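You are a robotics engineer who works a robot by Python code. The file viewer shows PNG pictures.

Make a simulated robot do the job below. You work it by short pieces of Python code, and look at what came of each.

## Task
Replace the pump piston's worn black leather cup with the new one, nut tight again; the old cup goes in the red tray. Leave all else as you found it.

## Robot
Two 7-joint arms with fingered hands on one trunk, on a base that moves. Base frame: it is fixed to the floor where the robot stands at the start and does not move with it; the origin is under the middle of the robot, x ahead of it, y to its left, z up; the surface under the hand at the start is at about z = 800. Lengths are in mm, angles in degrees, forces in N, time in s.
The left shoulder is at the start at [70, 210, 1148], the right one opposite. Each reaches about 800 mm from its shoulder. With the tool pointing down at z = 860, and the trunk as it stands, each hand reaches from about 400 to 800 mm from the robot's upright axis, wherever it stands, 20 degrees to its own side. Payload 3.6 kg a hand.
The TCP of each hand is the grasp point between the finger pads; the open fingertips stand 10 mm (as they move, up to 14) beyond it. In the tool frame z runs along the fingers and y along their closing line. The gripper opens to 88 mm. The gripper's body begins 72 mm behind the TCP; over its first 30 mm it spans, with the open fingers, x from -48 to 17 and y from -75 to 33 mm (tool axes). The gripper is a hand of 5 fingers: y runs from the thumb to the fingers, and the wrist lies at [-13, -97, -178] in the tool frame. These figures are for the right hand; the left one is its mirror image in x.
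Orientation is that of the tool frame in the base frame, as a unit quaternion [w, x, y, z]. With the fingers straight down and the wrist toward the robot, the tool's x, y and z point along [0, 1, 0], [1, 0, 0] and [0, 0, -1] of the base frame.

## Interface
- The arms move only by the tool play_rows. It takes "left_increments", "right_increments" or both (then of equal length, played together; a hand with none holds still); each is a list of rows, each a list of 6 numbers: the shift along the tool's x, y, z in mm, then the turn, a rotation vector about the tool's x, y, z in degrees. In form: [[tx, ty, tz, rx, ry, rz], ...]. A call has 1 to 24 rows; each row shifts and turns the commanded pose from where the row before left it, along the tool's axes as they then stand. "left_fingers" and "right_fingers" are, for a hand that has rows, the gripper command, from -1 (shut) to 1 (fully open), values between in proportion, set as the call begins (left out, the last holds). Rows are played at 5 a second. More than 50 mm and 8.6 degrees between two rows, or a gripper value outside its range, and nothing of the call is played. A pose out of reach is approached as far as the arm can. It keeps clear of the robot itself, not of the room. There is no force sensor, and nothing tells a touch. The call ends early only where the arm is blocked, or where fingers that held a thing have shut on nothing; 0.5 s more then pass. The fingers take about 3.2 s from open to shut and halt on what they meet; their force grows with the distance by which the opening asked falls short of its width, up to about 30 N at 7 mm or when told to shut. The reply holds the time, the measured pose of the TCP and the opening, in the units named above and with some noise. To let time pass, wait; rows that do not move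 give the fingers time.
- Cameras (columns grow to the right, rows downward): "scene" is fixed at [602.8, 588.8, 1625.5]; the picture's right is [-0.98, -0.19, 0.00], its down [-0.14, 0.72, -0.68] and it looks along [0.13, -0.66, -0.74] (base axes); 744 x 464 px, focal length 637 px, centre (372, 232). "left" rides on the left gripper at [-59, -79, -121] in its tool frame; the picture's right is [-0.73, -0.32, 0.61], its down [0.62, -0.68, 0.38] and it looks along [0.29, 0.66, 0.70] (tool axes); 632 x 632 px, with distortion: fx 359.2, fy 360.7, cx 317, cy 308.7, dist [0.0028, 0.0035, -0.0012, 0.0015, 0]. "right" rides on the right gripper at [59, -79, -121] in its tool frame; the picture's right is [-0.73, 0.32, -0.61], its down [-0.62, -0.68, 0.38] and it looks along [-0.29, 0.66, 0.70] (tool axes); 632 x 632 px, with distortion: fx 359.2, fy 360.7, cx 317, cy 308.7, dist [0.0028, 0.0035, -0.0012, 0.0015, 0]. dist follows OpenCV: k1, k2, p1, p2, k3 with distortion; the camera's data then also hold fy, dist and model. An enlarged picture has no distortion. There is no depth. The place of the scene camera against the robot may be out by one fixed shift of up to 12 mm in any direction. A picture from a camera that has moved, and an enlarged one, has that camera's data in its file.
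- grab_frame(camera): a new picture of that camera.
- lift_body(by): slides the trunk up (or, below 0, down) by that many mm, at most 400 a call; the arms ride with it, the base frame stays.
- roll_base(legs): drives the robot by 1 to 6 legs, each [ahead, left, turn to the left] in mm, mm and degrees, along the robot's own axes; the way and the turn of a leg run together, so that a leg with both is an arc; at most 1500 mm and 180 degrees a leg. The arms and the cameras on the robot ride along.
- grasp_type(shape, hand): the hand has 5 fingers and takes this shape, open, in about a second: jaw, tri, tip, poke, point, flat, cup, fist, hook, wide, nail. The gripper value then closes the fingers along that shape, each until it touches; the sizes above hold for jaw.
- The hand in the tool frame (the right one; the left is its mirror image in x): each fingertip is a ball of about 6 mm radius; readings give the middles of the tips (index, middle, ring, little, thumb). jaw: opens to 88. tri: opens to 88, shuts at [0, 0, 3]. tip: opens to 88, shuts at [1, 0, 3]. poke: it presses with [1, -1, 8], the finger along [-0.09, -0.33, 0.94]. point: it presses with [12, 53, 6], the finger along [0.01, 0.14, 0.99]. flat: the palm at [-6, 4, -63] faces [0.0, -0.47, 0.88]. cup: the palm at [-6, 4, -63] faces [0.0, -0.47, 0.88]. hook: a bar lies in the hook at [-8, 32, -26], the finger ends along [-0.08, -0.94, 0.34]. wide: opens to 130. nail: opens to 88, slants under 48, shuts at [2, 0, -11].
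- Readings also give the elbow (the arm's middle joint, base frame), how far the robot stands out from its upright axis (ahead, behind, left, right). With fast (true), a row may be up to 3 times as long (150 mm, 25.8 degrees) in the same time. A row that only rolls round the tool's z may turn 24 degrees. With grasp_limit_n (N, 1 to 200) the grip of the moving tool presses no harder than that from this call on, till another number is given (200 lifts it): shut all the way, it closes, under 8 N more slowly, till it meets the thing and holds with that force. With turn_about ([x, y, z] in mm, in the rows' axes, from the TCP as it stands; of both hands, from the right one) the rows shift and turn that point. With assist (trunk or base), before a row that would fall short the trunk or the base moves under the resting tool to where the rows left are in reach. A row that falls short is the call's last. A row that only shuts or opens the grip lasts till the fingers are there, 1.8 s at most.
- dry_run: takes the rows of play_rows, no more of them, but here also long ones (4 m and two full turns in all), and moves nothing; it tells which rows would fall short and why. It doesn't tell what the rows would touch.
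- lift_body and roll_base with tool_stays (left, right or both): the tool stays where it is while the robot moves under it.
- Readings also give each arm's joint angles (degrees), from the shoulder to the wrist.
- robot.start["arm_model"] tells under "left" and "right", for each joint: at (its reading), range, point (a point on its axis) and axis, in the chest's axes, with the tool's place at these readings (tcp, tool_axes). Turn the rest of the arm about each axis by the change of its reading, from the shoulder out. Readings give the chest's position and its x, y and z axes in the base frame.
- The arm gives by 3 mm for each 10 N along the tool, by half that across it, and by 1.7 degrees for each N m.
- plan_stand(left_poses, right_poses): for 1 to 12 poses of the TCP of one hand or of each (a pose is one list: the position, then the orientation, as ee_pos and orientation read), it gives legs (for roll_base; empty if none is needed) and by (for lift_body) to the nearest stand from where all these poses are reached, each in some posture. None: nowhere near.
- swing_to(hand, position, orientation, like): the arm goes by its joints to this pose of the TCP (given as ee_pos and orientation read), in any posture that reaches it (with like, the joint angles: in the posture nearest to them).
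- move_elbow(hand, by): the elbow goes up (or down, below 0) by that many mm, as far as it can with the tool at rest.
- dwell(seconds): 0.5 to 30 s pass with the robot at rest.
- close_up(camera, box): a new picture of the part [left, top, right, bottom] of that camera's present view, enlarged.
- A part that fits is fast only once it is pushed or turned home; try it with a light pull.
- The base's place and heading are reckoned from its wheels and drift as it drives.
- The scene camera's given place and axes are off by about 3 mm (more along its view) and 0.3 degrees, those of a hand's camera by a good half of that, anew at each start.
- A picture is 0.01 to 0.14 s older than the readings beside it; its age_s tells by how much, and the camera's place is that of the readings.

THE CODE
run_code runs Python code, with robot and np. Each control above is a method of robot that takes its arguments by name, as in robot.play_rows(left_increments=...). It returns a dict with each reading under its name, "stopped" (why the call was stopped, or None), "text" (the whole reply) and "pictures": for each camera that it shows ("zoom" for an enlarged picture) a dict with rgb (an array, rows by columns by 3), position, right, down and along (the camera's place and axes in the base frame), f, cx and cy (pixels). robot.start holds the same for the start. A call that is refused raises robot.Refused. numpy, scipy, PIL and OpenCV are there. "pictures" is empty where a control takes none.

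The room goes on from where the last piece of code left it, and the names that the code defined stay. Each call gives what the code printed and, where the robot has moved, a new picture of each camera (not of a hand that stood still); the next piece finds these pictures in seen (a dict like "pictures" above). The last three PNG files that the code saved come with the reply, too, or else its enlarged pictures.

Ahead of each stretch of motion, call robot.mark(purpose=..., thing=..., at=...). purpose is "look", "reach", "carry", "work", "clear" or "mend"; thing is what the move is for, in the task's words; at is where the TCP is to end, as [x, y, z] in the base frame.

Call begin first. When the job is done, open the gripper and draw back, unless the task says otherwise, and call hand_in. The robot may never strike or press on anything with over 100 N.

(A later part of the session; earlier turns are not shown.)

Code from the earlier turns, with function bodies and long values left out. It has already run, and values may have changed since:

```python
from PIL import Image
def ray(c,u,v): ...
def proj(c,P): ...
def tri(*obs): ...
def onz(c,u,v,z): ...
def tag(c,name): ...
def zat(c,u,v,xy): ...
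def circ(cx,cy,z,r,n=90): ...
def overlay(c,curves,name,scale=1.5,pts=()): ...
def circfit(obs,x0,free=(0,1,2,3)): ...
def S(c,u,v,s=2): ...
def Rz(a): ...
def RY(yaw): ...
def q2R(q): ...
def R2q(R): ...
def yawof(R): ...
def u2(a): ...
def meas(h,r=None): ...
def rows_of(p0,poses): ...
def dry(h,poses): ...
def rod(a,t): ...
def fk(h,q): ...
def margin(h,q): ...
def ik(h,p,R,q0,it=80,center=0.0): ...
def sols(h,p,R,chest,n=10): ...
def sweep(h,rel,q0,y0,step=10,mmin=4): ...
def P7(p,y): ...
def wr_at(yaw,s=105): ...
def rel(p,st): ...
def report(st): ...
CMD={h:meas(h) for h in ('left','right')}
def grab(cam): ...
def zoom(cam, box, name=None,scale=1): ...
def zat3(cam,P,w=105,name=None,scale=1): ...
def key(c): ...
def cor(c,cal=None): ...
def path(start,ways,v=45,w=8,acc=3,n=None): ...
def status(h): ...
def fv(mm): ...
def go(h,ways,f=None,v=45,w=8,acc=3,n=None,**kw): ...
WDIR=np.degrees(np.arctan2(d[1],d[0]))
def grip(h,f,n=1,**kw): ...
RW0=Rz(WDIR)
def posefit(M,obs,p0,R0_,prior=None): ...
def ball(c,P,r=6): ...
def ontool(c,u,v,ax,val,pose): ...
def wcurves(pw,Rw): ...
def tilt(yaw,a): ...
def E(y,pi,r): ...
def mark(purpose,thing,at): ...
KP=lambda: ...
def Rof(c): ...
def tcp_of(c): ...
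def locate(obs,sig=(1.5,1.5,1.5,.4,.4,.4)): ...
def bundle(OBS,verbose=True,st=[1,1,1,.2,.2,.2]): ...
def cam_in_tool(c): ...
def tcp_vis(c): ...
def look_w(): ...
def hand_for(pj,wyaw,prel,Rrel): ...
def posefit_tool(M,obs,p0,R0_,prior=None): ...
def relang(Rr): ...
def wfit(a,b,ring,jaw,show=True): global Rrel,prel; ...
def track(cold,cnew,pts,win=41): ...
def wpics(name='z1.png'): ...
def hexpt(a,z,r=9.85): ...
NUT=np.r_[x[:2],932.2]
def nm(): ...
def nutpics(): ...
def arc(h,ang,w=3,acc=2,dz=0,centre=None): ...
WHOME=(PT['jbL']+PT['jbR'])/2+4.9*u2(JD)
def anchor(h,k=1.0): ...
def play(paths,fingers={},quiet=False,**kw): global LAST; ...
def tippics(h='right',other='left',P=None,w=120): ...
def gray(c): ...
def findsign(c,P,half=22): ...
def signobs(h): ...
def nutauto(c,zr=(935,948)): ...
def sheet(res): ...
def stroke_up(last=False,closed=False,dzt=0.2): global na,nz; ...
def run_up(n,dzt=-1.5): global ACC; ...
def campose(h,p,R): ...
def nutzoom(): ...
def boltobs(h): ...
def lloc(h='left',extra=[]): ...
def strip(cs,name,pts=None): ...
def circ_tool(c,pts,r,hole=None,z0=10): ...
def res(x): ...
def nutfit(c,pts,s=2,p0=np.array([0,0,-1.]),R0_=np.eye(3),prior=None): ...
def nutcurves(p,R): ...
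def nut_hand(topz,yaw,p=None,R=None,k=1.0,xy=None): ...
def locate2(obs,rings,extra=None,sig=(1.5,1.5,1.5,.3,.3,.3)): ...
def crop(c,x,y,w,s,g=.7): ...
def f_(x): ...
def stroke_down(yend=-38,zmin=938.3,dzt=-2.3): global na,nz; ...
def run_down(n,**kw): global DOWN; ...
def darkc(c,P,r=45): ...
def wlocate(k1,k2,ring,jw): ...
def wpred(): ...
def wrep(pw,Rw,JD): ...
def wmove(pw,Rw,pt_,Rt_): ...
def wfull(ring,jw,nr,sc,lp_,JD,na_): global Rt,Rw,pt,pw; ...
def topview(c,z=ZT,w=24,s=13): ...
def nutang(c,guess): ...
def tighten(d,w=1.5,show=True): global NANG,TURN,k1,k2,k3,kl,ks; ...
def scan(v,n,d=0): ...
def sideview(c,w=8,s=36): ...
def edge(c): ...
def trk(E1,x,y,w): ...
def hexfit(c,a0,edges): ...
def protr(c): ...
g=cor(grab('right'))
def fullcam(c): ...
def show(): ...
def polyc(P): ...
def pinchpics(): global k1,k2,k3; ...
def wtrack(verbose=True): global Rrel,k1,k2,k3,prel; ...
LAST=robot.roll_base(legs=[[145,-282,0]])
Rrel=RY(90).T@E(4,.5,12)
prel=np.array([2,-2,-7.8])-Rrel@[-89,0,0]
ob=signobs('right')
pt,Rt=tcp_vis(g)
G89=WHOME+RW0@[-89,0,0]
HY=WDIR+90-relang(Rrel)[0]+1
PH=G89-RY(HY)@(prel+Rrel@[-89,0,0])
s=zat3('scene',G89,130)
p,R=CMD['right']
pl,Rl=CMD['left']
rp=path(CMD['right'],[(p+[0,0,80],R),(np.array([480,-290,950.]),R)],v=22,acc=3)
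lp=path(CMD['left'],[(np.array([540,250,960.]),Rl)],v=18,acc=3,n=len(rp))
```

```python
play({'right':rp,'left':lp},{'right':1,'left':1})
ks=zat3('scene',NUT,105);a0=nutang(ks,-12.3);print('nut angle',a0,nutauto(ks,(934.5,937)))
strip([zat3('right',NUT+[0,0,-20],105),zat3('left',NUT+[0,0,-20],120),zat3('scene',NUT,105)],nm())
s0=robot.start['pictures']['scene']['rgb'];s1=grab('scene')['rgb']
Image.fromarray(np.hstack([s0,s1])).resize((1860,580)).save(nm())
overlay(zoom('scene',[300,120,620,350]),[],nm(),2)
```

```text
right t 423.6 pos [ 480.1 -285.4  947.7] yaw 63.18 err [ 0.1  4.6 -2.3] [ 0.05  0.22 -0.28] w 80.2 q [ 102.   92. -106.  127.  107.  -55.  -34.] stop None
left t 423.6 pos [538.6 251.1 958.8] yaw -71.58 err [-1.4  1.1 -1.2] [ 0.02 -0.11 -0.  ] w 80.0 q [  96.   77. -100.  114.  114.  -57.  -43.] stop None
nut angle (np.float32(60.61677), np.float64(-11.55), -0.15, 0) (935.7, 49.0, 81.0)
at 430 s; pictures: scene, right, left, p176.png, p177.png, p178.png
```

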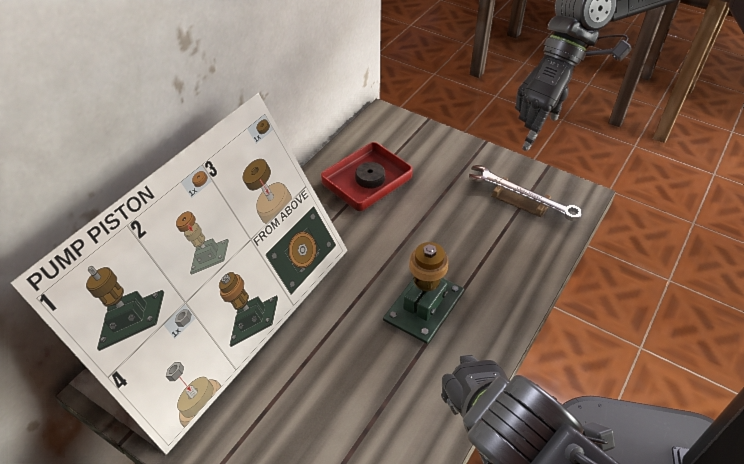

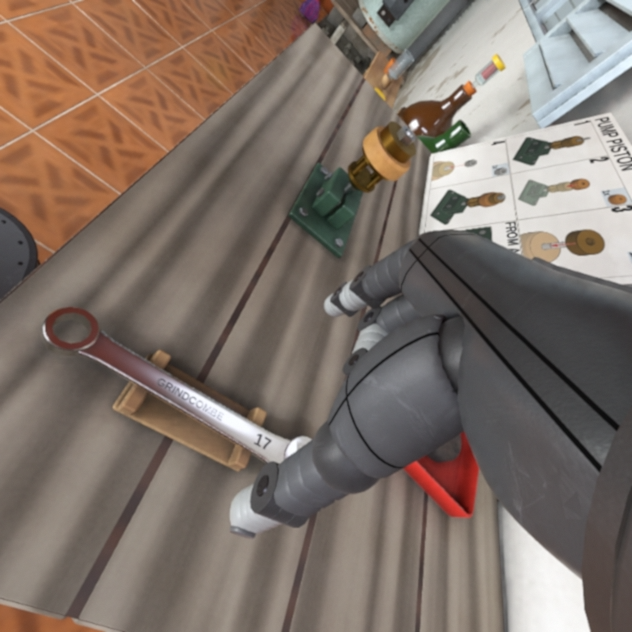

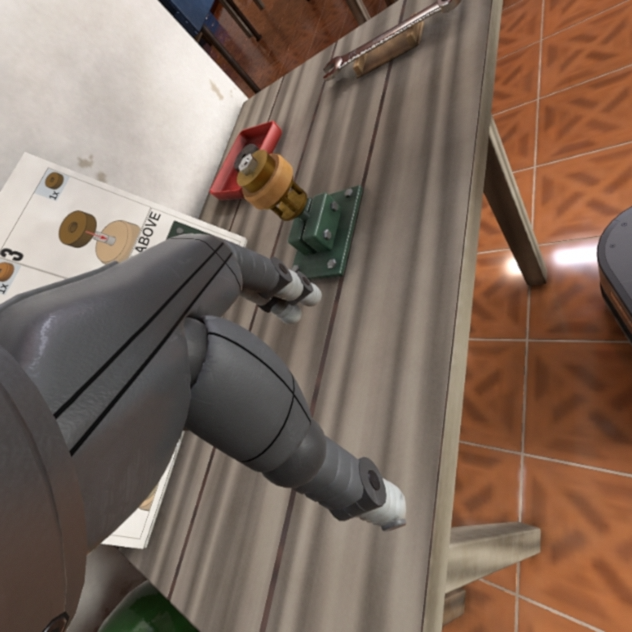

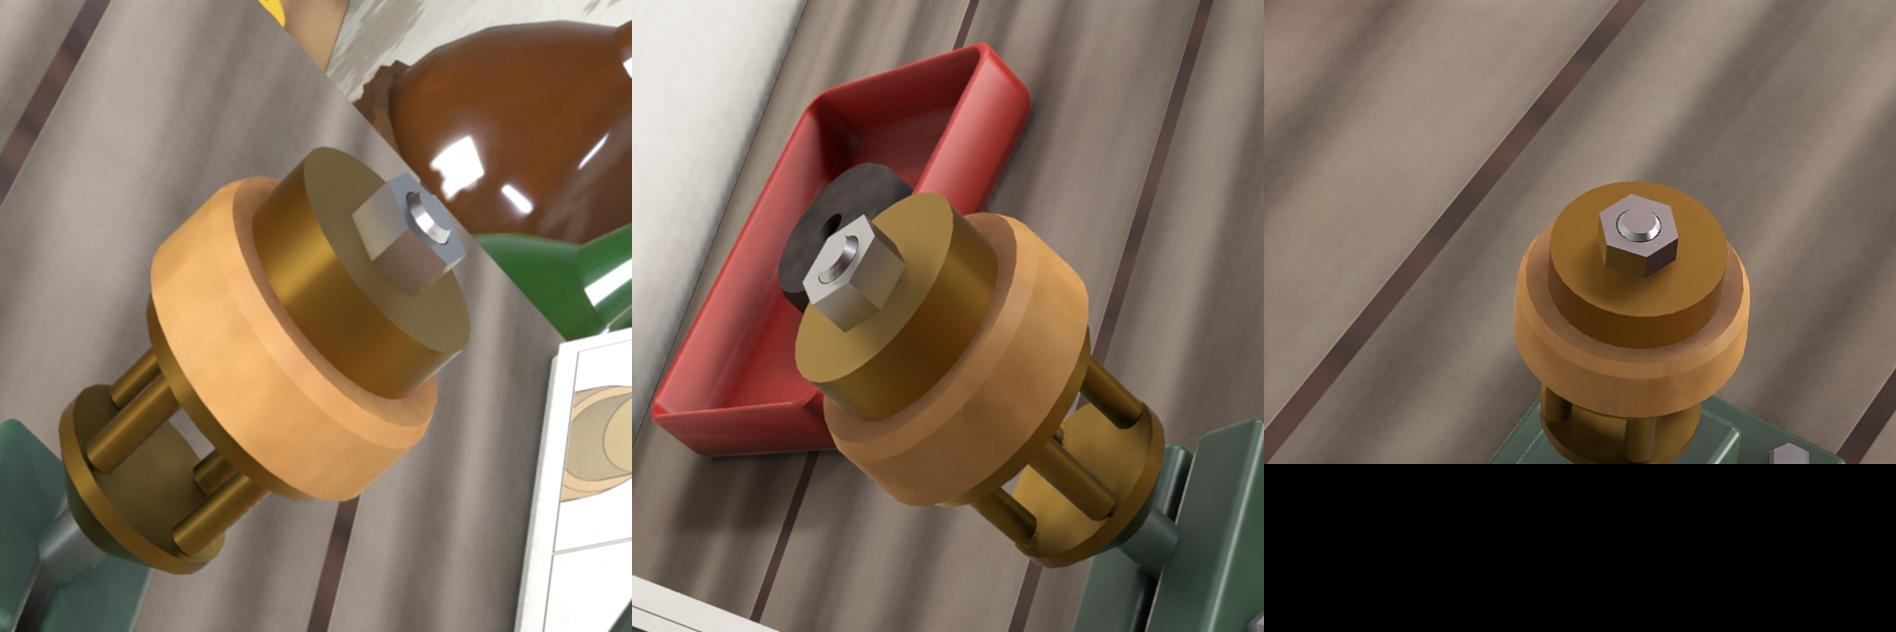

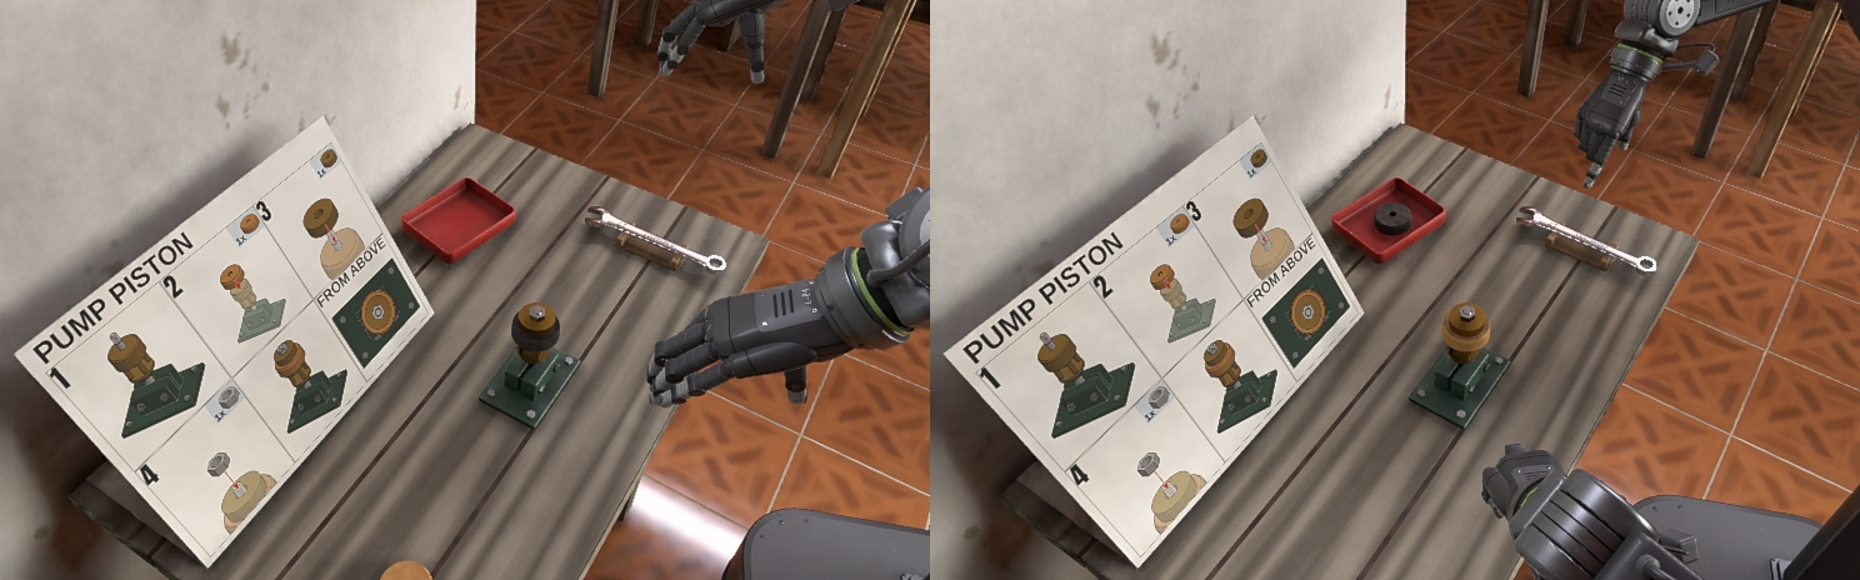

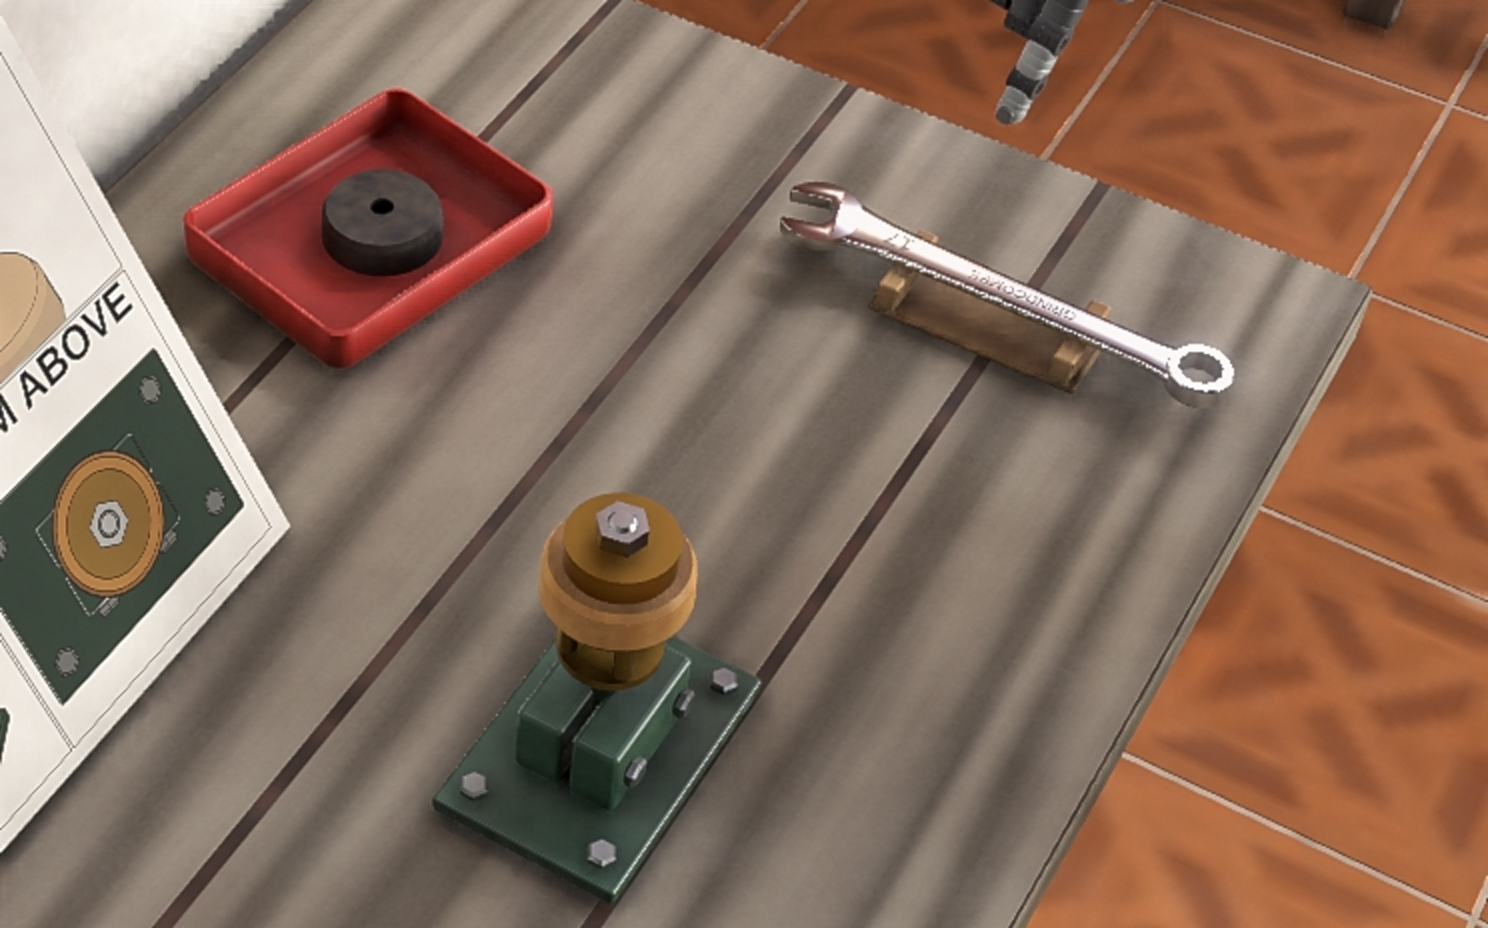

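Request:
hand_in()

```text
Handed in.
```

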